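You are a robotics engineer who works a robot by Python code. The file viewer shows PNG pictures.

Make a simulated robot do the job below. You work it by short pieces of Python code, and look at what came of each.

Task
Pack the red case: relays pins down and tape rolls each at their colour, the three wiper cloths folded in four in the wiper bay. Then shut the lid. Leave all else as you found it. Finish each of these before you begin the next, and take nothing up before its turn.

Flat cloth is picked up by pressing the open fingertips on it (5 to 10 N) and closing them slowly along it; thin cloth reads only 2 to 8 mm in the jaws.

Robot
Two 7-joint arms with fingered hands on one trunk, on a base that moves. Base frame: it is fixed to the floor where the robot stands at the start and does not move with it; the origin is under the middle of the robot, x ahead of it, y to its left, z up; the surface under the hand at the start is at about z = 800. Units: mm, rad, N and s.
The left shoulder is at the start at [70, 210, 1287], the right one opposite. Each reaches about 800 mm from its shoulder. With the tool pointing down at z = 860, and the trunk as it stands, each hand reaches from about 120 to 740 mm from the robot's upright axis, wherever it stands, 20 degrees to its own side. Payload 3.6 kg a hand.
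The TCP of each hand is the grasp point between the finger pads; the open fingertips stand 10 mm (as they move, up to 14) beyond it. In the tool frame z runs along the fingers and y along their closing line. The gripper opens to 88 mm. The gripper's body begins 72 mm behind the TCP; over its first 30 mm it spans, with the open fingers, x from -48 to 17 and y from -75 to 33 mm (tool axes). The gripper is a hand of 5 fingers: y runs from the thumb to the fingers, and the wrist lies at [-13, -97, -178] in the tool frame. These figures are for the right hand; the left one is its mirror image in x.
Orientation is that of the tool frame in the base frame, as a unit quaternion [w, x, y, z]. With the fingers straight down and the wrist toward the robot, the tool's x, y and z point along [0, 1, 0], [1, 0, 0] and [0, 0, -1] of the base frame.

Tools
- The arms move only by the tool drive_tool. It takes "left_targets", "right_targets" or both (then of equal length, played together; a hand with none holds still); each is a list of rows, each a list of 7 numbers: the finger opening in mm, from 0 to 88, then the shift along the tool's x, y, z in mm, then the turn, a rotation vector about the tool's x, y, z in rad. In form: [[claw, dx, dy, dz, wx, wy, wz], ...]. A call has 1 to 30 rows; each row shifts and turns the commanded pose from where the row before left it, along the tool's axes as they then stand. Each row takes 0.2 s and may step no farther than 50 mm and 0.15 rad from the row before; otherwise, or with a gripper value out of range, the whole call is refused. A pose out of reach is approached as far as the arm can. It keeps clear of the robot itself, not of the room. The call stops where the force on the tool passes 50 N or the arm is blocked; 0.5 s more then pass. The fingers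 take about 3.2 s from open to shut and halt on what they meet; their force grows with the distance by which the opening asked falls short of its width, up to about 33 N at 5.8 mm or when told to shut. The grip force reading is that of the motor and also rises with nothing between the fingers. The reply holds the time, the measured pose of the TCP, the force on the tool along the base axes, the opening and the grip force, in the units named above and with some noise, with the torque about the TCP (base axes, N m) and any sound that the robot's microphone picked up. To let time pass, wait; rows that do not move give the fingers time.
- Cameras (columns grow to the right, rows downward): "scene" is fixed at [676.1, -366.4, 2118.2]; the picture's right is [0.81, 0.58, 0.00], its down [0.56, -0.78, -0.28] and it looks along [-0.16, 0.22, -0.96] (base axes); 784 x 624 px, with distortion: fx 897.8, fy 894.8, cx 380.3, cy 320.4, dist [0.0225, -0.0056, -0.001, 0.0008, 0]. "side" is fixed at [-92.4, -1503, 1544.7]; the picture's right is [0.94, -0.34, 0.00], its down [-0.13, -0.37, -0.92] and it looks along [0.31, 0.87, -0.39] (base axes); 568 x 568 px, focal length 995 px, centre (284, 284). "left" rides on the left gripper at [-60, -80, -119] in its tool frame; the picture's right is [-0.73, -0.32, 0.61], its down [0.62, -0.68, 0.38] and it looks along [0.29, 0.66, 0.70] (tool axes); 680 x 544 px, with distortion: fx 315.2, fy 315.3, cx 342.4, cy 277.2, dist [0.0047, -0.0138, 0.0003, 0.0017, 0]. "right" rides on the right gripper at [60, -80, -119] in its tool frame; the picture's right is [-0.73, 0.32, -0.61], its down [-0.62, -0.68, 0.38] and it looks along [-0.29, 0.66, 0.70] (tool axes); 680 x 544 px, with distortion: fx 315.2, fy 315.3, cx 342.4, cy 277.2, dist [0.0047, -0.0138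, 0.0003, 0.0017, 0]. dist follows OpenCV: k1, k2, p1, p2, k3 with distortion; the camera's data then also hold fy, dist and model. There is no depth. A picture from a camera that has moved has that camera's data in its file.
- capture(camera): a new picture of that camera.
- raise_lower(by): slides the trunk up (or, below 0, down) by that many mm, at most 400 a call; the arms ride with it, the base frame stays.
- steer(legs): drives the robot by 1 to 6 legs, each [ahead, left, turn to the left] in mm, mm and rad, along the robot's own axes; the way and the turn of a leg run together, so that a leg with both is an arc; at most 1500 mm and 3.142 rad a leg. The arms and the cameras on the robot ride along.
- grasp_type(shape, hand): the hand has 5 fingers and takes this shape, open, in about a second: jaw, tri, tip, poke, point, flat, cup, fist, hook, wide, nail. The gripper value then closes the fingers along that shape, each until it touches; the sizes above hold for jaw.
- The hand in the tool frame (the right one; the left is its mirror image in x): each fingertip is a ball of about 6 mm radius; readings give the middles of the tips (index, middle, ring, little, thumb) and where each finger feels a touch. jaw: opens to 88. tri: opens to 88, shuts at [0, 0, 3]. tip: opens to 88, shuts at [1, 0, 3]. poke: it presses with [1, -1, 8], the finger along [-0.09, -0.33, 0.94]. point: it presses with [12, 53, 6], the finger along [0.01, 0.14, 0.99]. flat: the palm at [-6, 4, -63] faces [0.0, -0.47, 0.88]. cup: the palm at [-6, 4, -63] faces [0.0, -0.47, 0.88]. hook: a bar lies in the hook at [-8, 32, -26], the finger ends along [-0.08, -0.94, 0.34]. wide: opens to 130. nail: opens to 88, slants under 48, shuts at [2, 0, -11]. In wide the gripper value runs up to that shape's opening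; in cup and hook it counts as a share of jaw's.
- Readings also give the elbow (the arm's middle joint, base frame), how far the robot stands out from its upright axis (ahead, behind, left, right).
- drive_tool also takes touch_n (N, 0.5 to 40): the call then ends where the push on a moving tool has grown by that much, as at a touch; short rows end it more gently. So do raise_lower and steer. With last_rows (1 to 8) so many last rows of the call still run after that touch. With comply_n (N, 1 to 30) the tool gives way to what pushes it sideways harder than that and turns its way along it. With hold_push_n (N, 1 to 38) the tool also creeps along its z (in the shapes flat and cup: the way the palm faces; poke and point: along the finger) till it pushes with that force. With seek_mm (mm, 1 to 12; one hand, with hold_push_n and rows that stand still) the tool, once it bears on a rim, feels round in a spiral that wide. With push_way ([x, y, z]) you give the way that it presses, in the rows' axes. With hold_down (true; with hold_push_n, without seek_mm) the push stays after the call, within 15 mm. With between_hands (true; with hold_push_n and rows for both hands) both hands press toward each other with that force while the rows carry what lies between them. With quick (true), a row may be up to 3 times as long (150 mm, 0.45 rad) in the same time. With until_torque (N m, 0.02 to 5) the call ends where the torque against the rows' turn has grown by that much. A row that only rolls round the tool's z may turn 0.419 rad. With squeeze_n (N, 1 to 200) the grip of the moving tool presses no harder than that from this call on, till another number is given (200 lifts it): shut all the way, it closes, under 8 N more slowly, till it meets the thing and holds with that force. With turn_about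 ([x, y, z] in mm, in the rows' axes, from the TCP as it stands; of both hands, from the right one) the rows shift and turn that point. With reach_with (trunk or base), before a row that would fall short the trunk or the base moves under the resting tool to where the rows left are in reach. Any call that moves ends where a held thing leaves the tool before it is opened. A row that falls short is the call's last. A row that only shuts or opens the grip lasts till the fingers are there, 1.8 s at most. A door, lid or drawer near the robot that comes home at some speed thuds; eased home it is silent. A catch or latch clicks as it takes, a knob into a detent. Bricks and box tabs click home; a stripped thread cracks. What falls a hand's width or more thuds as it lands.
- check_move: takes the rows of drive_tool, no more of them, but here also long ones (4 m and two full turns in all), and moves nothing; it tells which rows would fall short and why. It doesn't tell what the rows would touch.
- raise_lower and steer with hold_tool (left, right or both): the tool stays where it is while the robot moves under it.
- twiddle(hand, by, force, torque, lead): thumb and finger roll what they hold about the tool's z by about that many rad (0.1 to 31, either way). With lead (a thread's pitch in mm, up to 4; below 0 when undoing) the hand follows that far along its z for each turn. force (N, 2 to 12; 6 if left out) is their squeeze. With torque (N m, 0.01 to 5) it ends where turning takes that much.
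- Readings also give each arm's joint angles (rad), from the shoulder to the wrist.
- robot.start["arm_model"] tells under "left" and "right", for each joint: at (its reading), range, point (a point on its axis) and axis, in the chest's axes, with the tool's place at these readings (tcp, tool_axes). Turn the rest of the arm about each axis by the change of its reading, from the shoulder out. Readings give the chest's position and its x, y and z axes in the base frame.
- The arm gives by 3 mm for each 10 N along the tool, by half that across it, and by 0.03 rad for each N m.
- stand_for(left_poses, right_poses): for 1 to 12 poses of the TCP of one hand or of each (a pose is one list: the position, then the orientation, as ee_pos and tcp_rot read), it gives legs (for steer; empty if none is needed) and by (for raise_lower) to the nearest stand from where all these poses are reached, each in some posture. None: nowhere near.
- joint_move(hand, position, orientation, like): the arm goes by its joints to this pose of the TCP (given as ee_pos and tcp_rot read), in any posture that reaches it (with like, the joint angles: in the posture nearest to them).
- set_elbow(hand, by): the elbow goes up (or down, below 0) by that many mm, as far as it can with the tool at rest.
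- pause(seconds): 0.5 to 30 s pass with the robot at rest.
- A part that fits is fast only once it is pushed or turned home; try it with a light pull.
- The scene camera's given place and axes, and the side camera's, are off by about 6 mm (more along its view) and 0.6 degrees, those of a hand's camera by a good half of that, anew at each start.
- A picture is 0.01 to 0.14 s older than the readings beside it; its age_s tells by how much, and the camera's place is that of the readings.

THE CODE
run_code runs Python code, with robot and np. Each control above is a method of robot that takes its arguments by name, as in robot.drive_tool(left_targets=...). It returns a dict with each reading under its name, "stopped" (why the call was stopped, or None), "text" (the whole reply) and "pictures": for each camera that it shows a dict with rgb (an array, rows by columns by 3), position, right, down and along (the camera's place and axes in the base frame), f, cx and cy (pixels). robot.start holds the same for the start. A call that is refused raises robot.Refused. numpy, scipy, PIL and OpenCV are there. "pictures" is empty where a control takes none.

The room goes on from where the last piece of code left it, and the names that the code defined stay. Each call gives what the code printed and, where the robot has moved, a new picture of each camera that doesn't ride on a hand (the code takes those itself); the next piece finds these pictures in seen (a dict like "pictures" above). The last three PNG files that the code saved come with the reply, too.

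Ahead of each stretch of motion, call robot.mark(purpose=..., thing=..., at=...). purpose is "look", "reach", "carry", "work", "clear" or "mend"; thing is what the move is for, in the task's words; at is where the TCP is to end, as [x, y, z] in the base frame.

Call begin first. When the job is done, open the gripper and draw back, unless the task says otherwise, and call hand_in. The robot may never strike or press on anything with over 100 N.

Request:
begin()

```text
The code runs in /workdir/runs/start0.
t: 0.0
left_ee_pos: [392.0, 265.5, 917.6]
left_tcp_rot: [0.0, 0.707, 0.707, 0.0]
left_force: [0.0, 0.0, 0.0]
left_moment: [0.0, 0.0, 0.0]
left_opening: 87.6
left_gripper_force: 0.1
left_shape: jaw
left_fingertips: [[-5.0, 49.3, 1.1], [9.1, 49.5, 3.2], [22.6, 49.8, 0.2], [35.9, 47.9, -16.4], [-0.3, -50.2, 1.0]]
left_joint angles: [-0.26, 0.194, 0.157, 2.286, 0.248, -1.393, 0.01]
left_elbow: [20.0, 274.0, 990.0]
right_ee_pos: [551.7, -137.0, 1039.9]
right_tcp_rot: [0.0, 0.707, 0.707, 0.0]
right_force: [0.0, 0.0, 0.0]
right_moment: [0.0, 0.0, 0.0]
right_opening: 87.6
right_gripper_force: 0.1
right_shape: jaw
right_fingertips: [[5.1, 48.9, 1.9], [-8.9, 49.7, 3.0], [-23.7, 50.0, 0.1], [-35.9, 47.2, -15.9], [0.2, -49.5, 0.9]]
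right_joint angles: [1.501, 0.763, -1.703, 1.911, -2.314, 1.203, -1.812]
right_elbow: [311.0, -401.0, 1266.0]
trunk travel left (down, up): [-823.0, 117.0]
robot x, y, heading: [-3.8, 0.2, -0.002]
stands out: [620.0, 270.0, 330.0, 470.0]
chest position: [2.6, -0.1, 1286.8]
chest axes: [[1.0, 0.0, -0.0021], [0.0, 1.0, 0.0001], [0.0021, -0.0001, 1.0]]
at 0 s; pictures: scene, side
```

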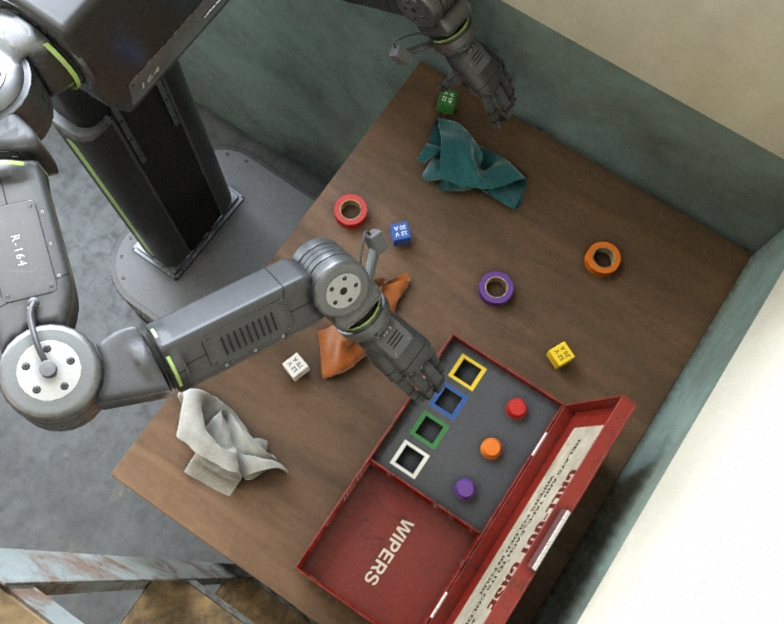

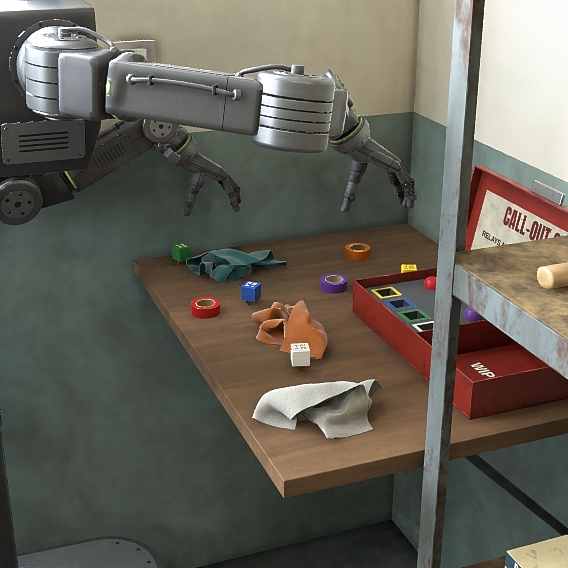

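```python
import numpy as np, cv2, json
from PIL import Image
st=robot.start
print(st.keys())
for k,v in st['pictures'].items():
    print(k,{a:(b if a!='rgb' else b.shape) for a,b in v.items()})
print(st['arm_model'])
def save(name,rgb,box=None,s=1):
    im=Image.fromarray(rgb)
    if box: im=im.crop(box)
    if s!=1: im=im.resize((int(im.width*s),int(im.height*s)),Image.LANCZOS)
    im.save(name)
save('s0.png',st['pictures']['scene']['rgb'],(100,40,784,624),2)
L=robot.capture(camera='left');R=robot.capture(camera='right')
print(L.keys(), L['text'])
save('l.png',L['pictures']['left']['rgb'],None,1.5)
save('r.png',R['pictures']['right']['rgb'],None,1.5)
```

```text
dict_keys(['stopped', 'text', 't', 'left_ee_pos', 'left_tcp_rot', 'left_force', 'left_moment', 'left_opening', 'left_gripper_force', 'left_shape', 'left_fingertips', 'left_joint angles', 'left_elbow', 'right_ee_pos', 'right_tcp_rot', 'right_force', 'right_moment', 'right_opening', 'right_gripper_force', 'right_shape', 'right_fingertips', 'right_joint angles', 'right_elbow', 'trunk travel left (down, up)', 'robot x, y, heading', 'stands out', 'chest position', 'chest axes', 'pictures', 'arm_model'])
scene {'position': array([ 676.1, -366.4, 2118.2]), 'right': array([0.8113, 0.5846, 0.    ]), 'down': array([ 0.562 , -0.7799, -0.2754]), 'along': array([-0.161 ,  0.2234, -0.9613]), 'f': 897.8, 'cx': 380.3, 'cy': 320.4, 'fy': 894.8, 'dist': array([ 0.0225, -0.0056, -0.001 ,  0.0008,  0.    ]), 'model': 'radial', 'age_s': 0.046, 'rgb': (624, 784, 3)}
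right {'position': array([ 470.8,  -77. , 1159.6]), 'right': array([ 0.3231, -0.7277,  0.6051]), 'down': array([-0.6816, -0.6224, -0.3847]), 'along': array([ 0.6566, -0.2881, -0.6971]), 'f': 315.2, 'cx': 342.4, 'cy': 277.2, 'fy': 315.3, 'dist': array([ 0.0047, -0.0138,  0.0003,  0.0017,  0.    ]), 'model': 'radial', 'age_s': 0.045, 'rgb': (544, 680, 3)}
left {'position': array([ 312.5,  206. , 1037.2]), 'right': array([-0.3241, -0.725 , -0.6077]), 'down': array([-0.682 ,  0.6242, -0.381 ]), 'along': array([ 0.6556,  0.291 , -0.6969]), 'f': 315.2, 'cx': 342.4, 'cy': 277.2, 'fy': 315.3, 'dist': array([ 0.0047, -0.0138,  0.0003,  0.0017,  0.    ]), 'model': 'radial', 'age_s': 0.042, 'rgb': (544, 680, 3)}
side {'position': array([  -92.4, -1503. ,  1544.7]), 'right': array([ 0.9415, -0.3371,  0.    ]), 'down': array([-0.1318, -0.3679, -0.9205]), 'along': array([ 0.3103,  0.8666, -0.3908]), 'f': 994.8, 'cx': 284.0, 'cy': 284.0, 'age_s': 0.034, 'rgb': (568, 568, 3)}
{'left': {'at': [-0.2604, 0.1946, 0.15795, 2.28656, 0.24819, -1.3933, 0.01082], 'range': [[-1.15192, 2.96706], [-0.40143, 2.56563], [-2.56563, 2.56563], [0.03491, 2.51327], [-2.86234, 2.86234], [-1.41372, 1.41372], [-3.00197, 3.00197]], 'point': [[67.3, 142.5, 0.3], [67.3, 210.4, 0.3], [44.3, 228.2, -87.0], [18.5, 274.2, -297.2], [114.4, 280.4, -280.0], [290.8, 278.4, -190.0], [324.0, 278.4, -233.9]], 'axis': [[0.0, -1.0, 0.0001], [0.9668, 0.0, -0.2555], [0.2507, -0.1933, 0.9486], [0.1033, -0.9689, -0.2247], [-0.8908, 0.0104, -0.4542], [-0.0086, -0.9999, -0.006], [-0.6045, 0.0004, 0.7966]], 'slides': [False, False, False, False, False, False, False], 'tcp': [388.2, 265.7, -367.5], 'tool_axes': [[-0.0001, 1.0, -0.0006], [1.0, 0.0001, 0.0033], [0.0033, -0.0006, -1.0]]}, 'right': {'at': [1.50168, 0.76271, -1.70414, 1.91079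, -2.31448, 1.20166, -1.81113], 'range': [[-1.15192, 2.96706], [-0.40143, 2.56563], [-2.56563, 2.56563], [0.03491, 2.51327], [-2.86234, 2.86234], [-1.41372, 1.41372], [-3.00197, 3.00197]], 'point': [[67.3, -142.2, 0.3], [67.3, -210.2, 0.3], [133.7, -273.7, -4.1], [308.3, -401.2, -19.7], [371.4, -328.8, -37.0], [449.7, -149.4, -67.1], [483.0, -149.4, -110.9]], 'axis': [[0.0, -1.0, 0.0001], [-0.067, -0.0001, -0.9978], [0.7214, -0.6908, -0.0484], [0.158, 0.0962, 0.9827], [0.3952, 0.9059, -0.1522], [-0.7729, 0.2384, -0.588], [0.6055, 0.0004, -0.7958]], 'slides': [False, False, False, False, False, False, False], 'tcp': [547.4, -136.7, -244.5], 'tool_axes': [[0.0, 1.0, 0.0005], [1.0, 0.0, 0.0047], [0.0047, 0.0005, -1.0]]}}
dict_keys(['stopped', 'text', 'taken', 'pictures']) taken
at 0 s; pictures: s0.png, l.png, r.png
```

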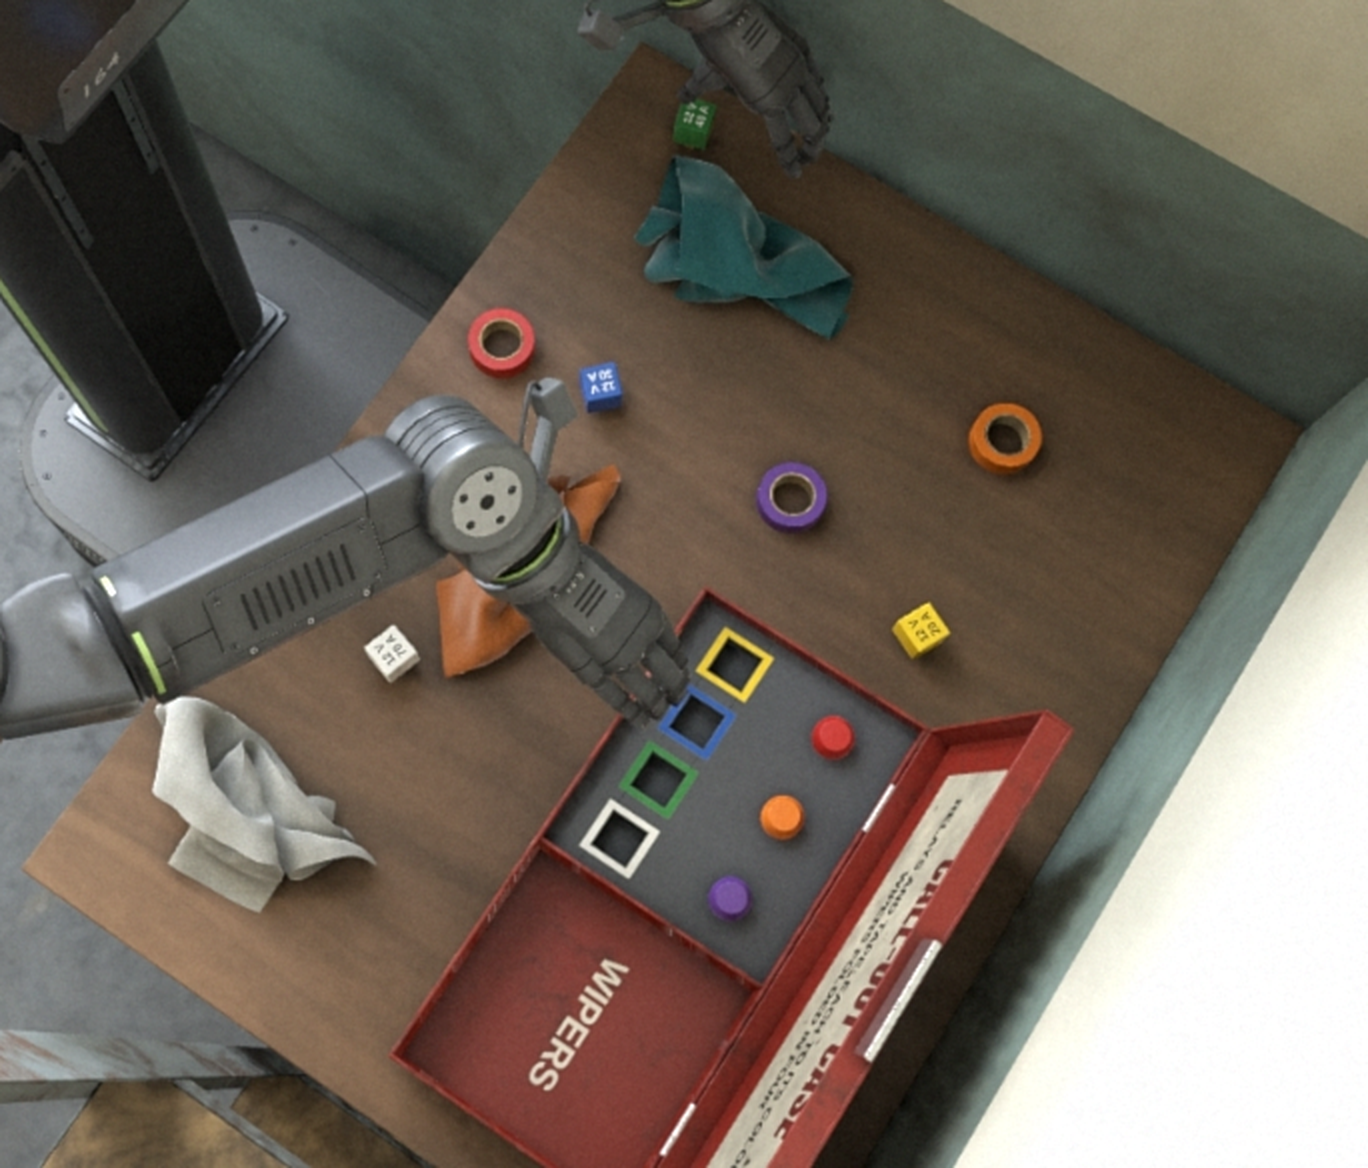

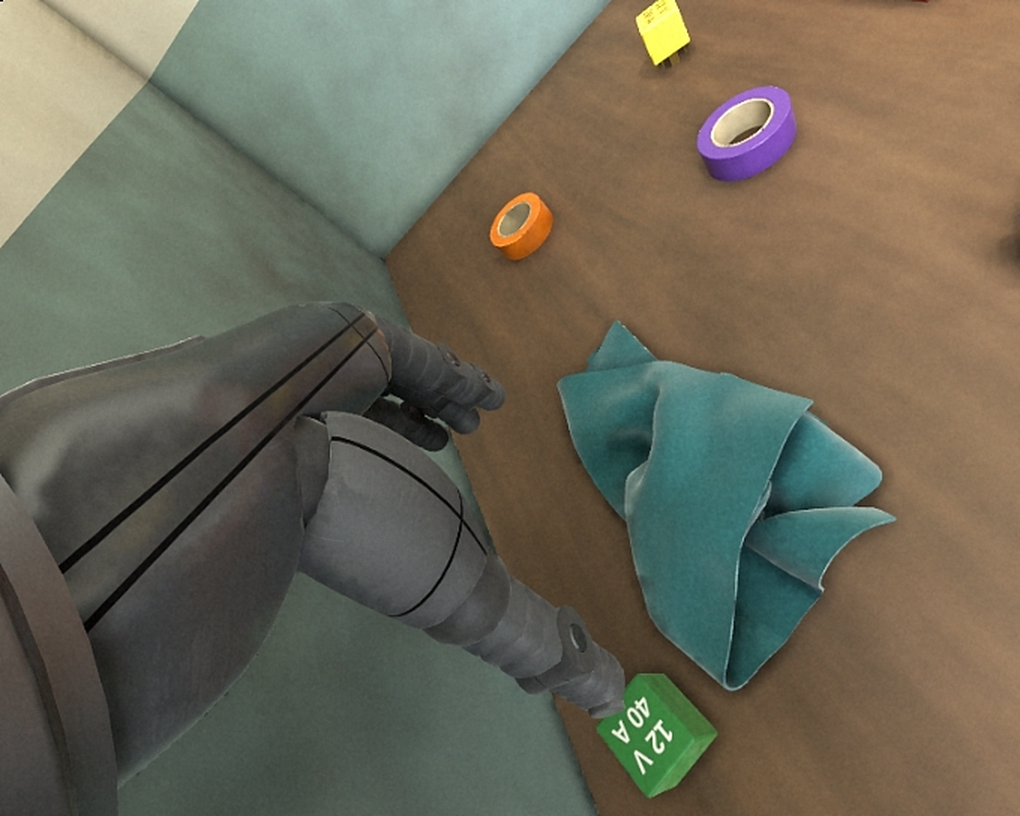

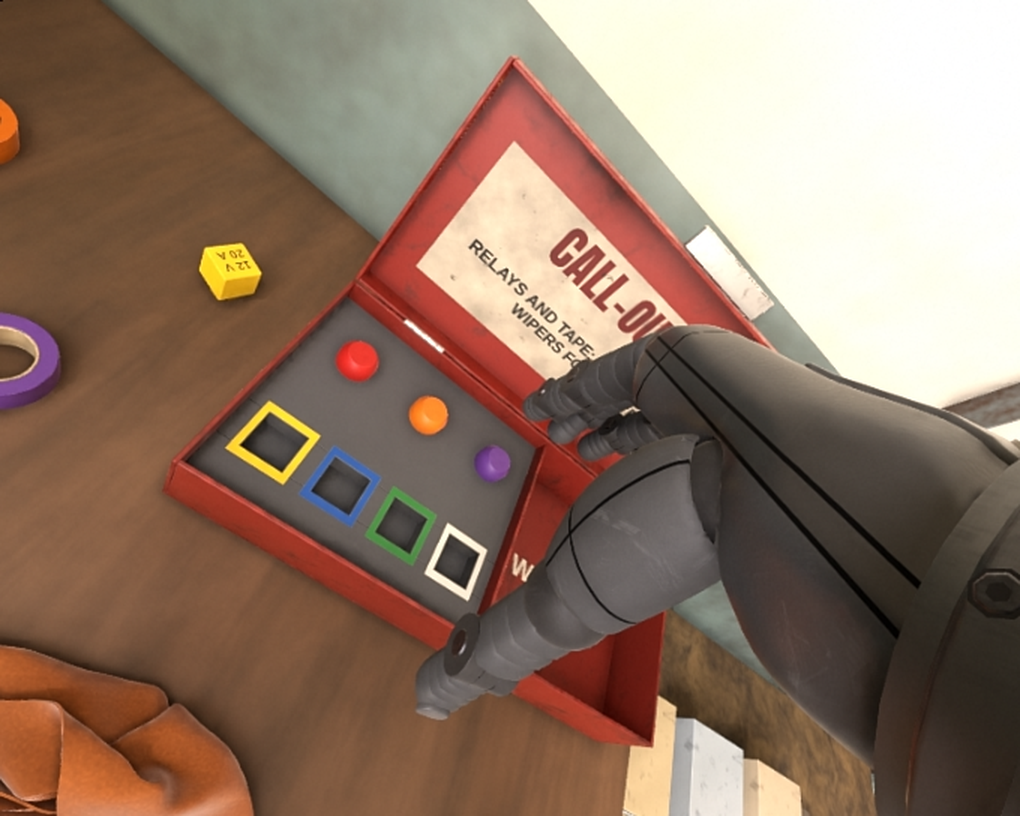

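```python
from scipy.spatial.transform import Rotation as Rot
from scipy.optimize import least_squares
def camK(c):
    return np.array([[c['f'],0,c['cx']],[0,c.get('fy',c['f']),c['cy']],[0,0,1.]]), np.array(c.get('dist',np.zeros(5)),float)
def camR(c):
    M=np.array([c['right'],c['down'],c['along']],float)
    u,s,vt=np.linalg.svd(M); return u@vt
def ray(c,uv):
    K,D=camK(c)
    p=cv2.undistortPoints(np.array(uv,float).reshape(-1,1,2),K,D).reshape(-1,2)
    d=np.c_[p,np.ones(len(p))]@camR(c)
    return d/np.linalg.norm(d,axis=1,keepdims=True)
def onz(c,uv,z):
    d=ray(c,uv); o=np.array(c['position'],float)
    P=o+d*((z-o[2])/d[:,2])[:,None]
    return P[0] if np.ndim(uv)==1 else P
def proj(c,P):
    K,D=camK(c); Q=(np.array(P,float).reshape(-1,3)-c['position'])@camR(c).T
    uv=cv2.projectPoints(Q,np.zeros(3),np.zeros(3),K,D)[0].reshape(-1,2)
    return uv[0] if np.ndim(P)==1 else uv
def tri(obs):
    A=np.zeros((3,3));b=np.zeros(3)
    for c,uv in obs:
        d=ray(c,uv)[0];M=np.eye(3)-np.outer(d,d);A+=M;b+=M@c['position']
    P=np.linalg.solve(A,b)
    return P,[np.round(proj(c,P)-uv,1) for c,uv in obs]
def zoom(c,box,s,name=None,grid=10):
    x0,y0,x1,y1=box
    im=cv2.resize(np.ascontiguousarray(c['rgb'][y0:y1,x0:x1]),None,fx=s,fy=s,interpolation=cv2.INTER_CUBIC)
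    if grid:
        for x in range((x0//grid+1)*grid,x1,grid):
            X=int((x-x0+.5)*s); cv2.line(im,(X,0),(X,8),(255,255,0),1)
            if x%(2*grid)==0: cv2.putText(im,str(x),(X-12,20),0,0.4,(255,255,0),1)
        for y in range((y0//grid+1)*grid,y1,grid):
            Y=int((y-y0+.5)*s); cv2.line(im,(0,Y),(8,Y),(255,255,0),1)
            if y%(2*grid)==0: cv2.putText(im,str(y),(10,Y+4),0,0.4,(255,255,0),1)
    if name: Image.fromarray(im).save(name)
    return im
def ortho(c,z,xr,yr,s=2,name=None,grid=50):
    # top view: picture up = +x, picture left = +y
    xs=np.arange(xr[1],xr[0],-1/s); ys=np.arange(yr[1],yr[0],-1/s)
    X,Y=np.meshgrid(xs,ys,indexing='ij')
    P=np.c_[X.ravel(),Y.ravel(),np.full(X.size,z)]
    K,D=camK(c);Q=(P-c['position'])@camR(c).T
    bad=(Q[:,2]<10)
    Q[bad,2]=10
    x=Q[:,0]/Q[:,2];y=Q[:,1]/Q[:,2];r2=x*x+y*y
    bad|=r2>2.5
    k=1+D[0]*r2+D[1]*r2**2+D[4]*r2**3
    xd=x*k+2*D[2]*x*y+D[3]*(r2+2*x*x); yd=y*k+D[2]*(r2+2*y*y)+2*D[3]*x*y
    u=K[0,0]*xd+K[0,2];v=K[1,1]*yd+K[1,2]
    u[bad]=-100
    im=cv2.remap(c['rgb'],u.reshape(X.shape).astype(np.float32),v.reshape(X.shape).astype(np.float32),cv2.INTER_CUBIC)
    if grid:
        ov=im.copy()
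        for x in range(int(np.ceil(xr[0]/grid))*grid,int(xr[1]),grid):
            r=int(round((xr[1]-x)*s)); cv2.line(ov,(0,r),(im.shape[1],r),(255,255,255),1)
        for y in range(int(np.ceil(yr[0]/grid))*grid,int(yr[1]),grid):
            q=int(round((yr[1]-y)*s)); cv2.line(ov,(q,0),(q,im.shape[0]),(255,255,255),1)
        im=cv2.addWeighted(ov,0.25,im,0.75,0)
        for x in range(int(np.ceil(xr[0]/grid))*grid,int(xr[1]),grid):
            r=int(round((xr[1]-x)*s)); cv2.putText(im,str(x),(2,r-2),0,0.4,(255,255,0),1)
        for y in range(int(np.ceil(yr[0]/grid))*grid,int(yr[1]),grid):
            q=int(round((yr[1]-y)*s)); cv2.putText(im,str(y),(q+2,12),0,0.4,(255,255,0),1)
    if name: Image.fromarray(im).save(name)
    return im
P0=dict(st['pictures'])
ortho(P0['scene'],800,(200,950),(-600,400),1.3,'o.png')
zoom(P0['side'],(130,210,568,500),3,'side.png',20)
zoom(P0['right'],(90,130,440,420),4,'r.png',10)
```

```text
at 0 s; pictures: o.png, side.png, r.png
```

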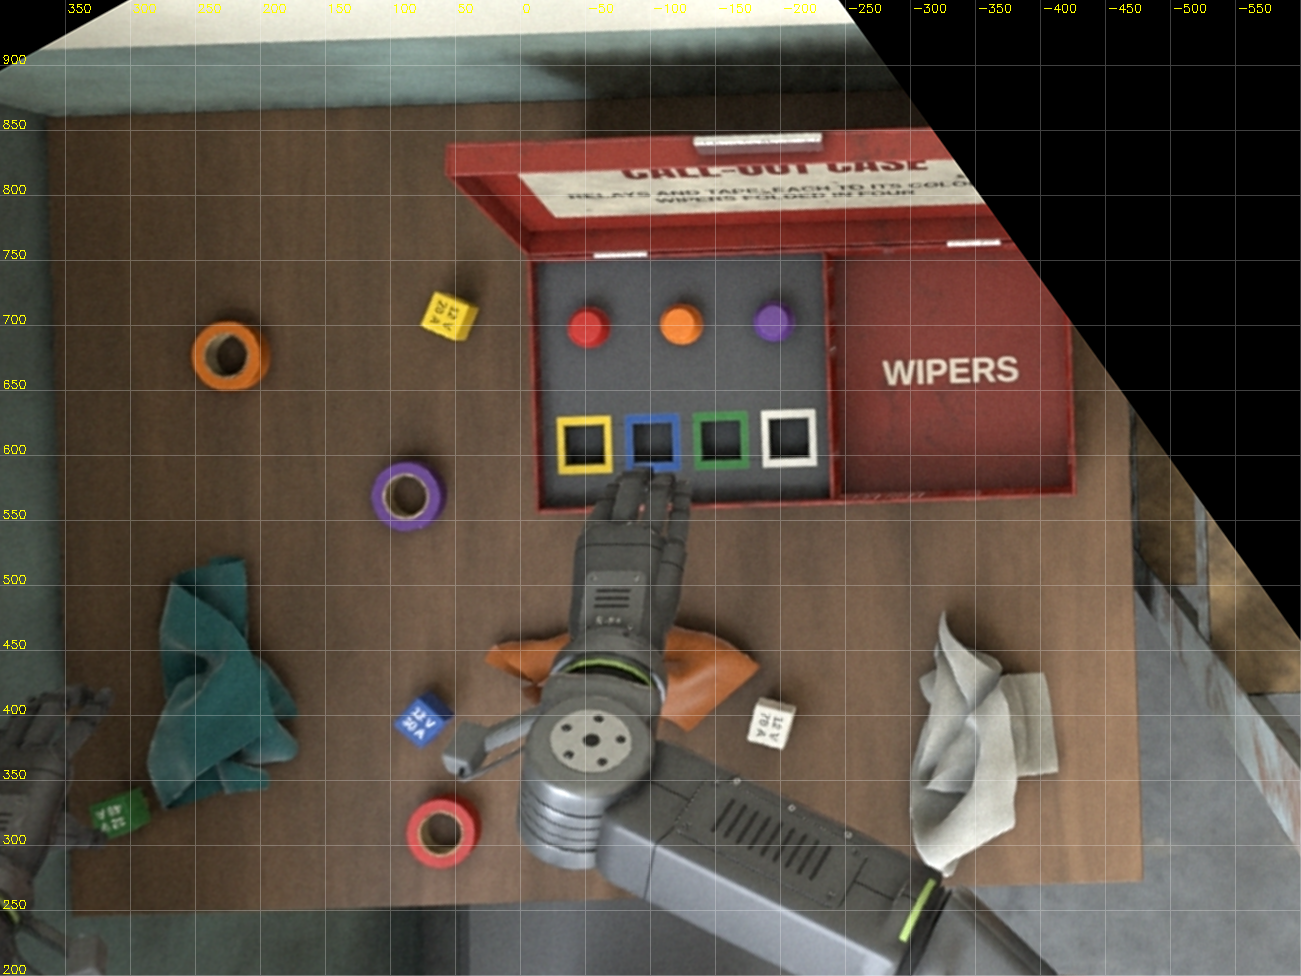

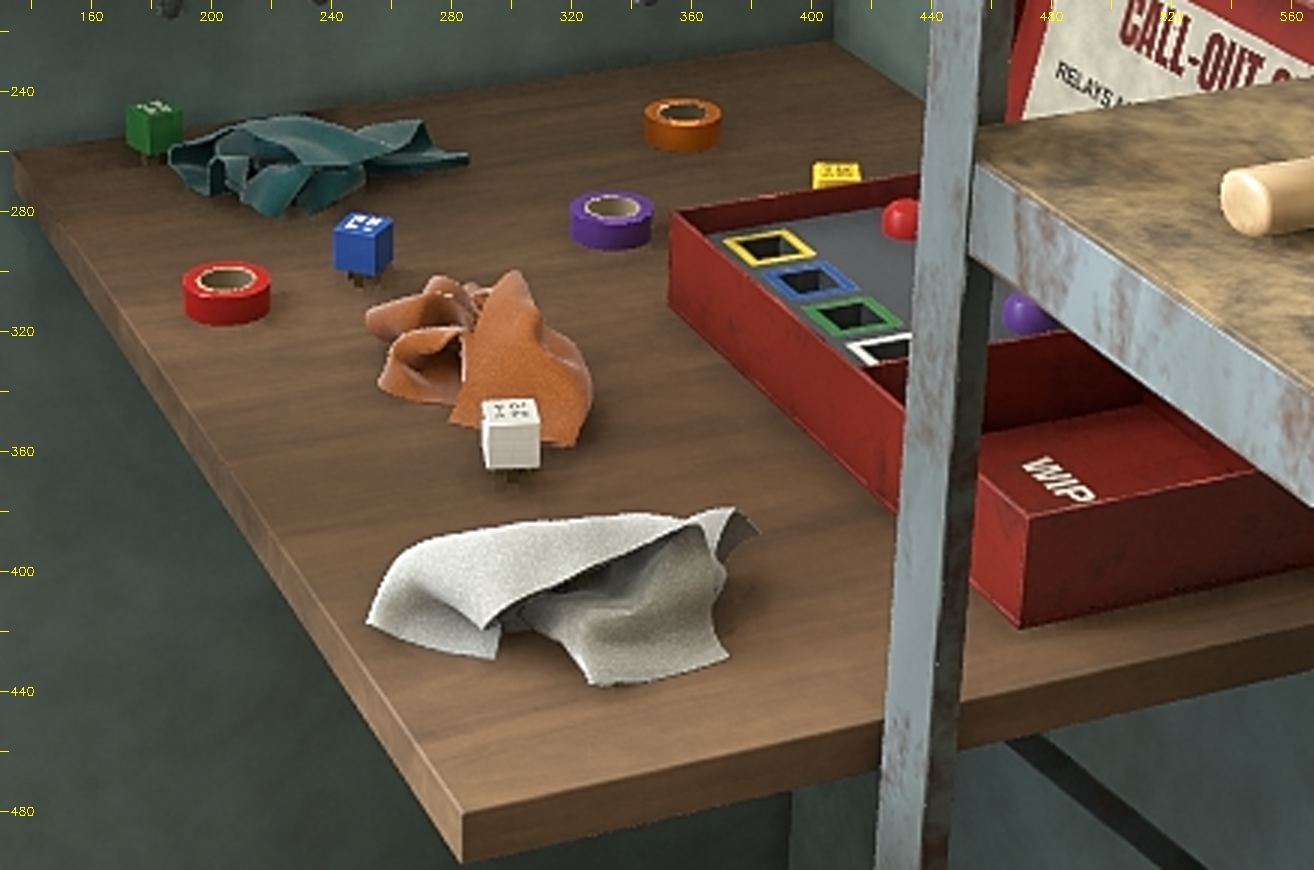

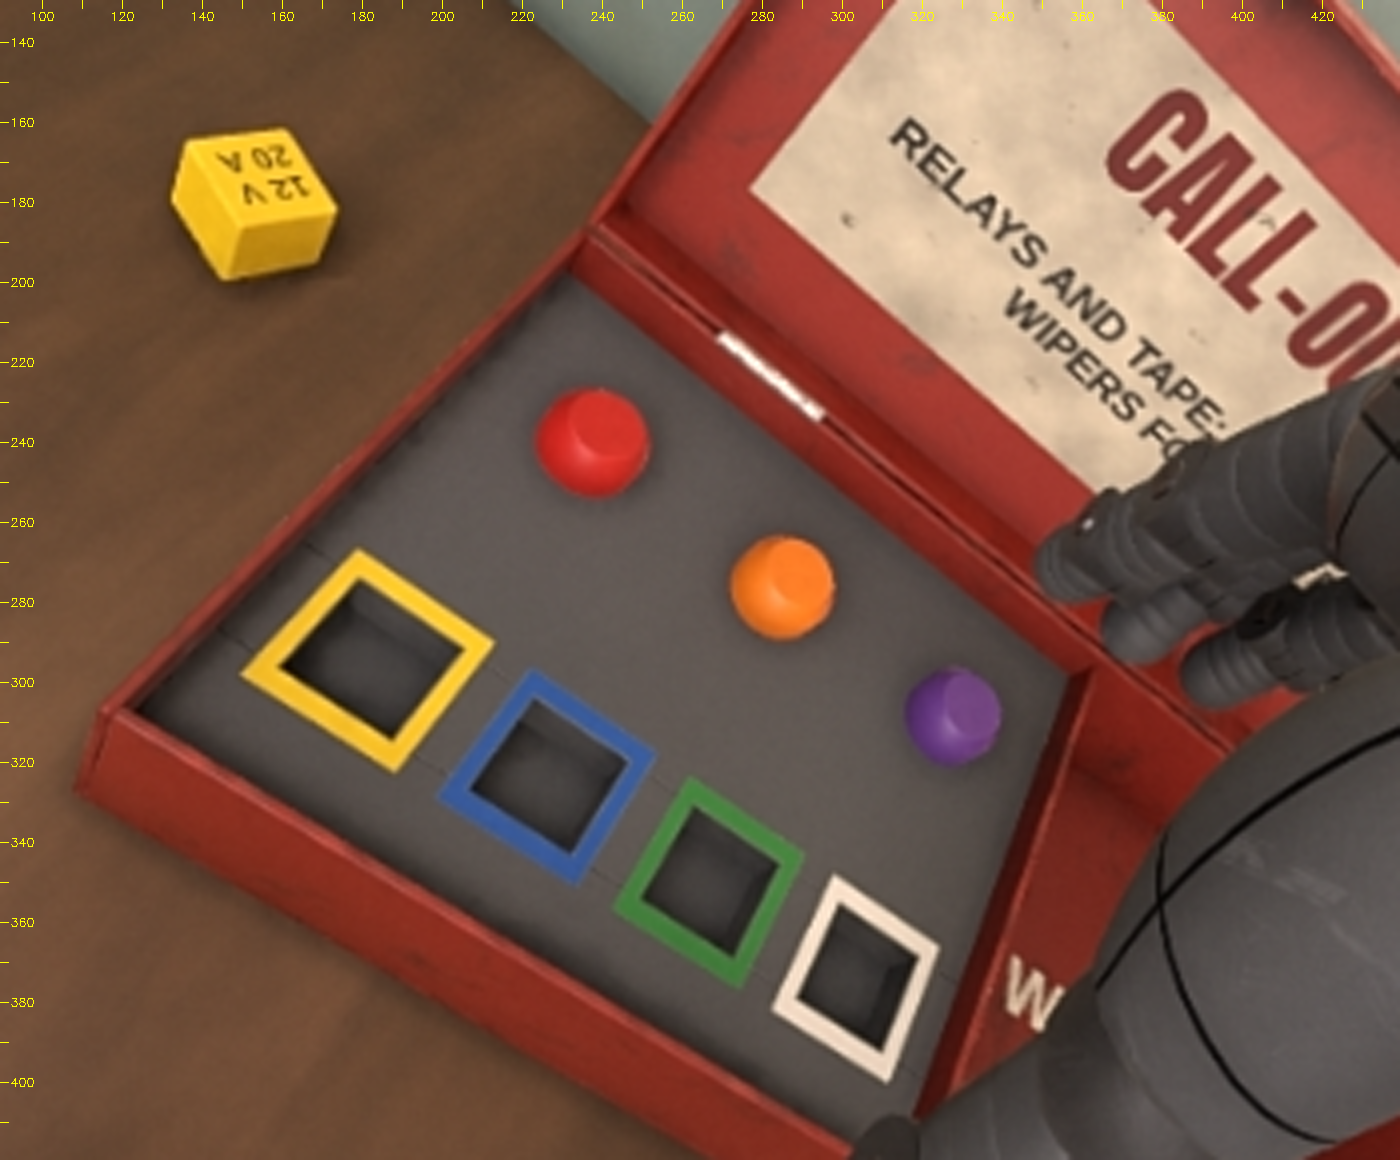

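```python
zoom(P0['scene'],(370,325,590,545),6,'a.png',10)
ims=[zoom(P0['scene'],(x-30,y-30,x+30,y+30),8,None,5) for x,y in [(447,101),(401,234),(295,367),(561,356),(351,211),(496,288),(602,259),(466,372)]]
Image.fromarray(np.vstack([np.hstack(ims[:3]),np.hstack(ims[3:6]),np.hstack(ims[5:8])])).save('b.png')
ims=[zoom(P0['left'],(x-50,y-50,x+50,y+50),6,None,10) for x,y in [(440,485),(445,50),(497,88),(347,150)]]
Image.fromarray(np.vstack([np.hstack(ims[:2]),np.hstack(ims[2:4])])).save('c.png')
```

```text
at 0 s; pictures: a.png, b.png, c.png
```

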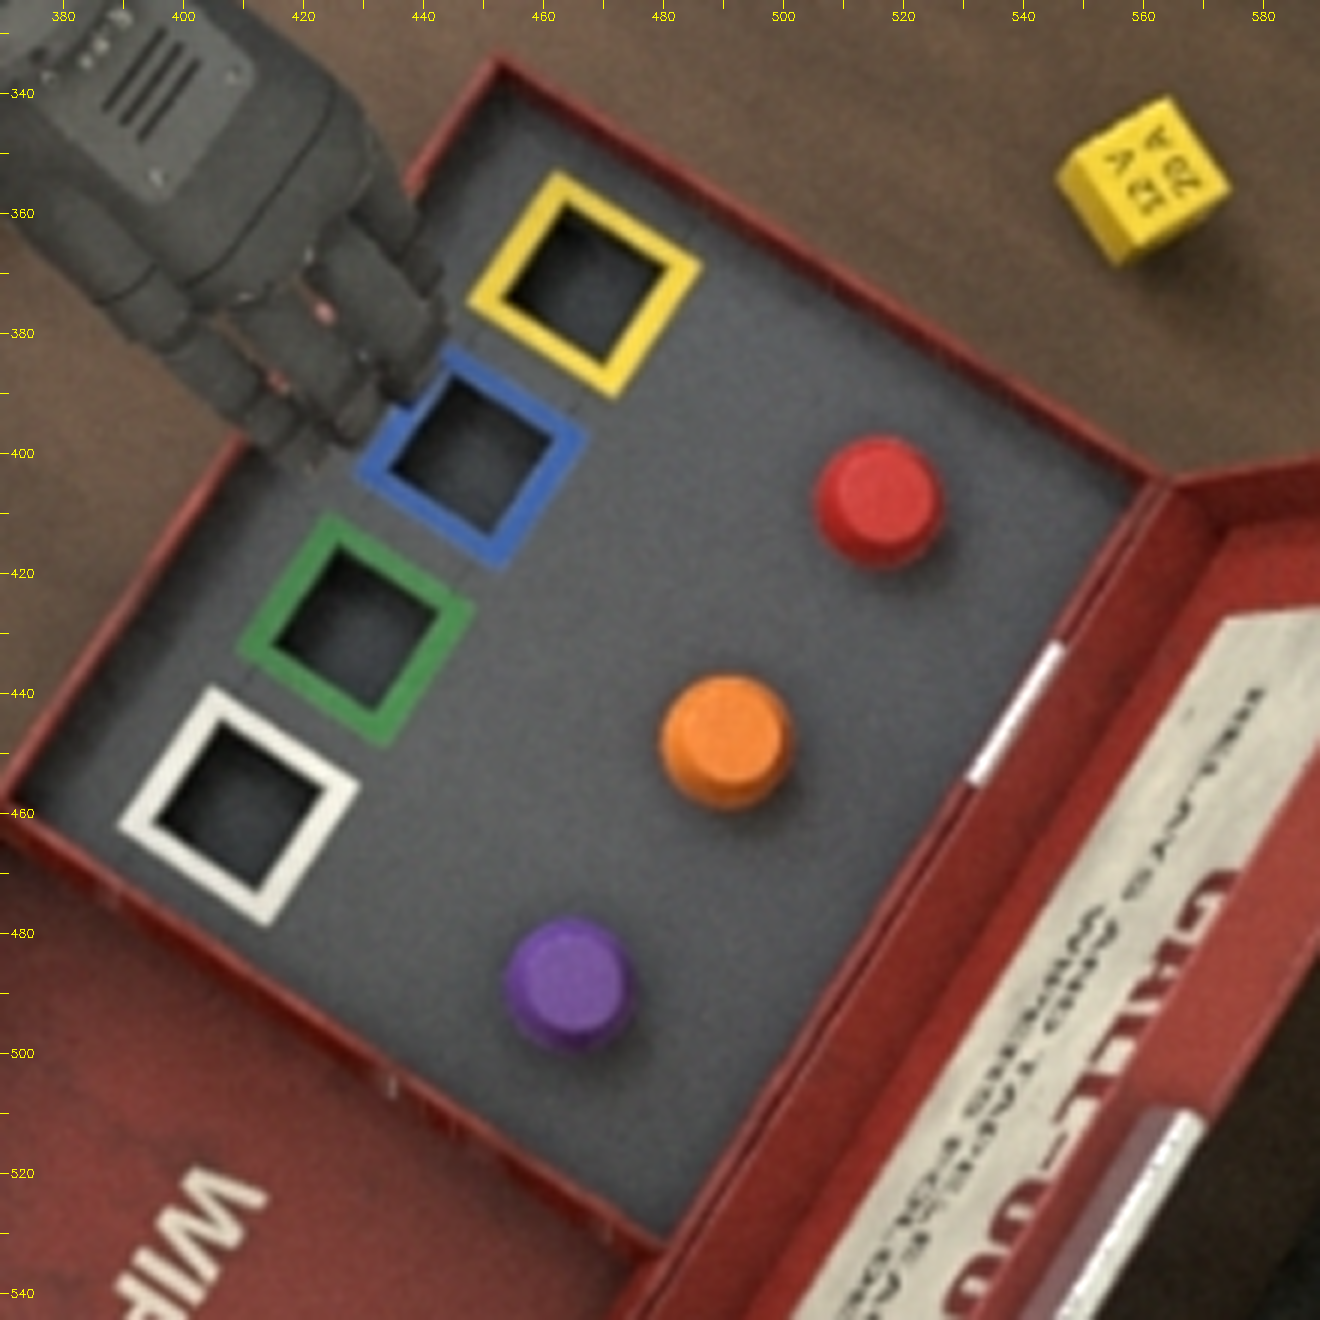

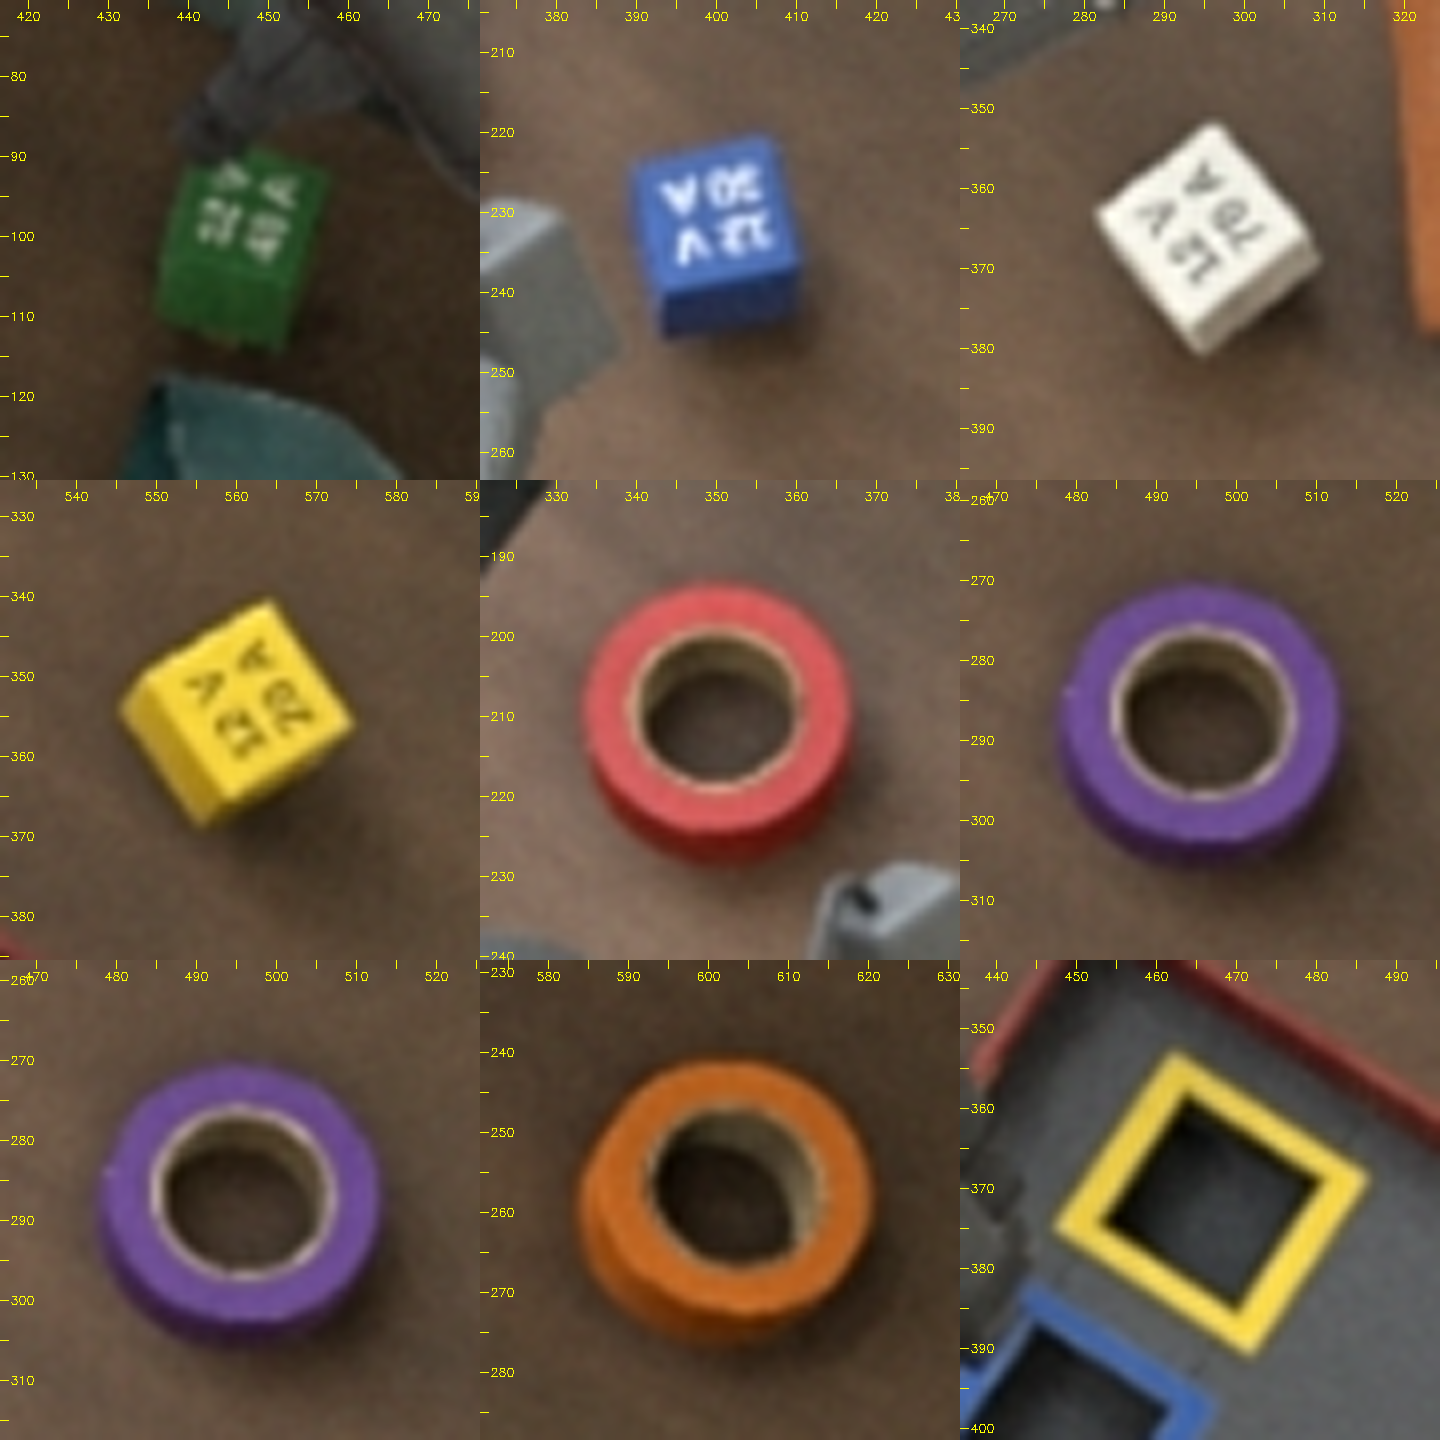

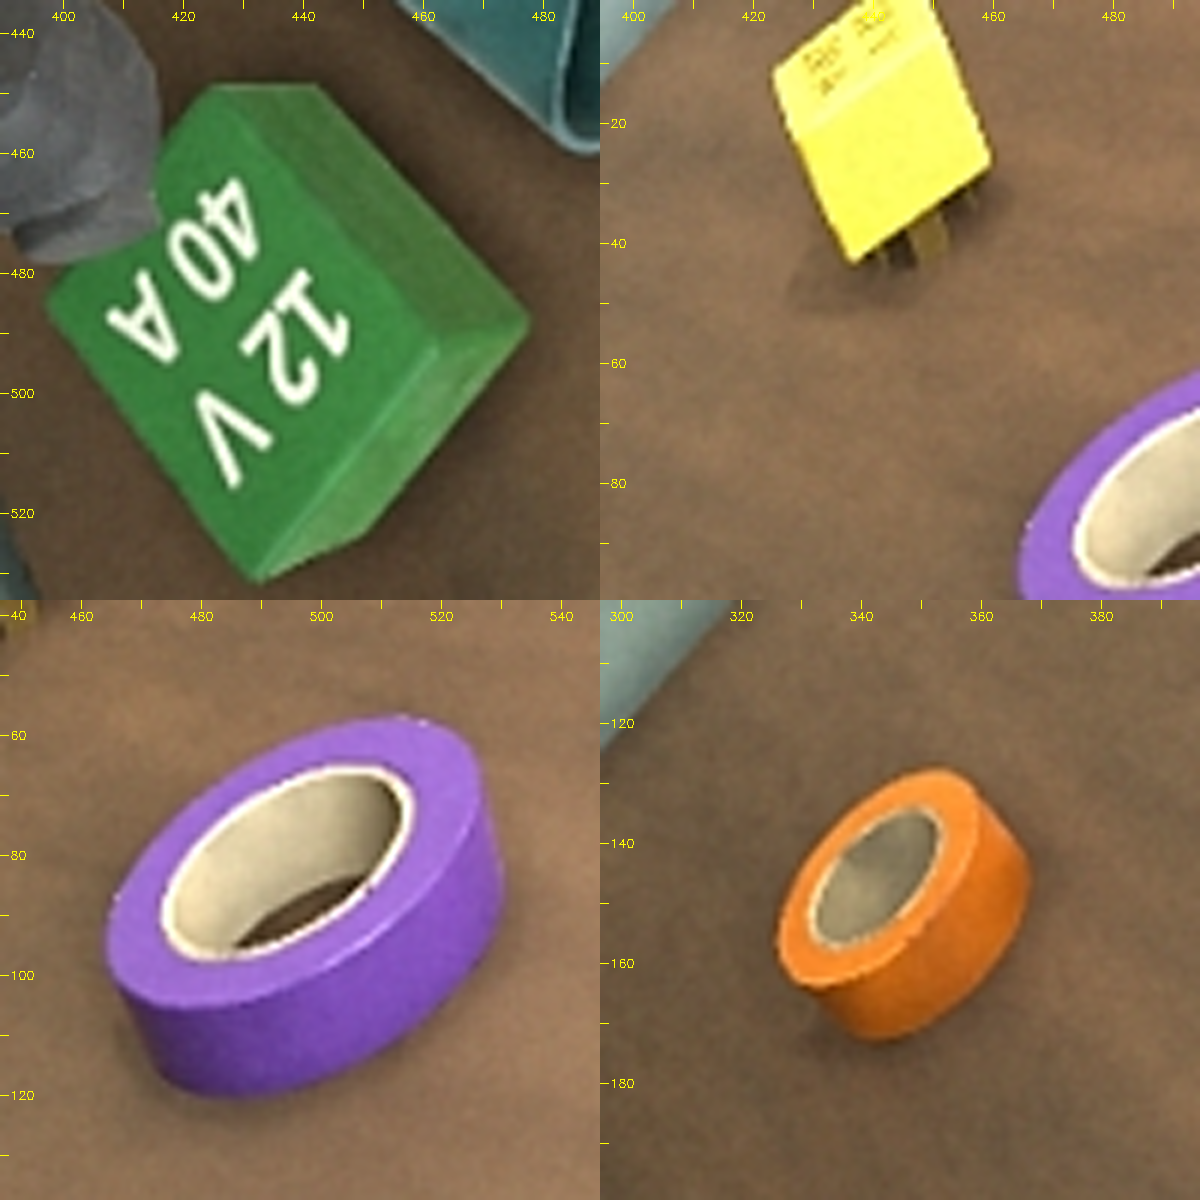

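```python
ims=[zoom(P0['side'],(x-25,y-25,x+25,y+25),9,None,5) for x,y in [(181,252),(251,292),(300,355),(408,270),(205,307),(334,283),(357,251),(385,293),(415,312)]]
Image.fromarray(np.vstack([np.hstack(ims[:3]),np.hstack(ims[3:6]),np.hstack(ims[6:9])])).save('b.png')
zoom(P0['right'],(0,20,680,544),2,'a.png',20)
zoom(P0['scene'],(280,380,660,624),4,'c.png',10)
```

```text
at 0 s; pictures: b.png, a.png, c.png
```

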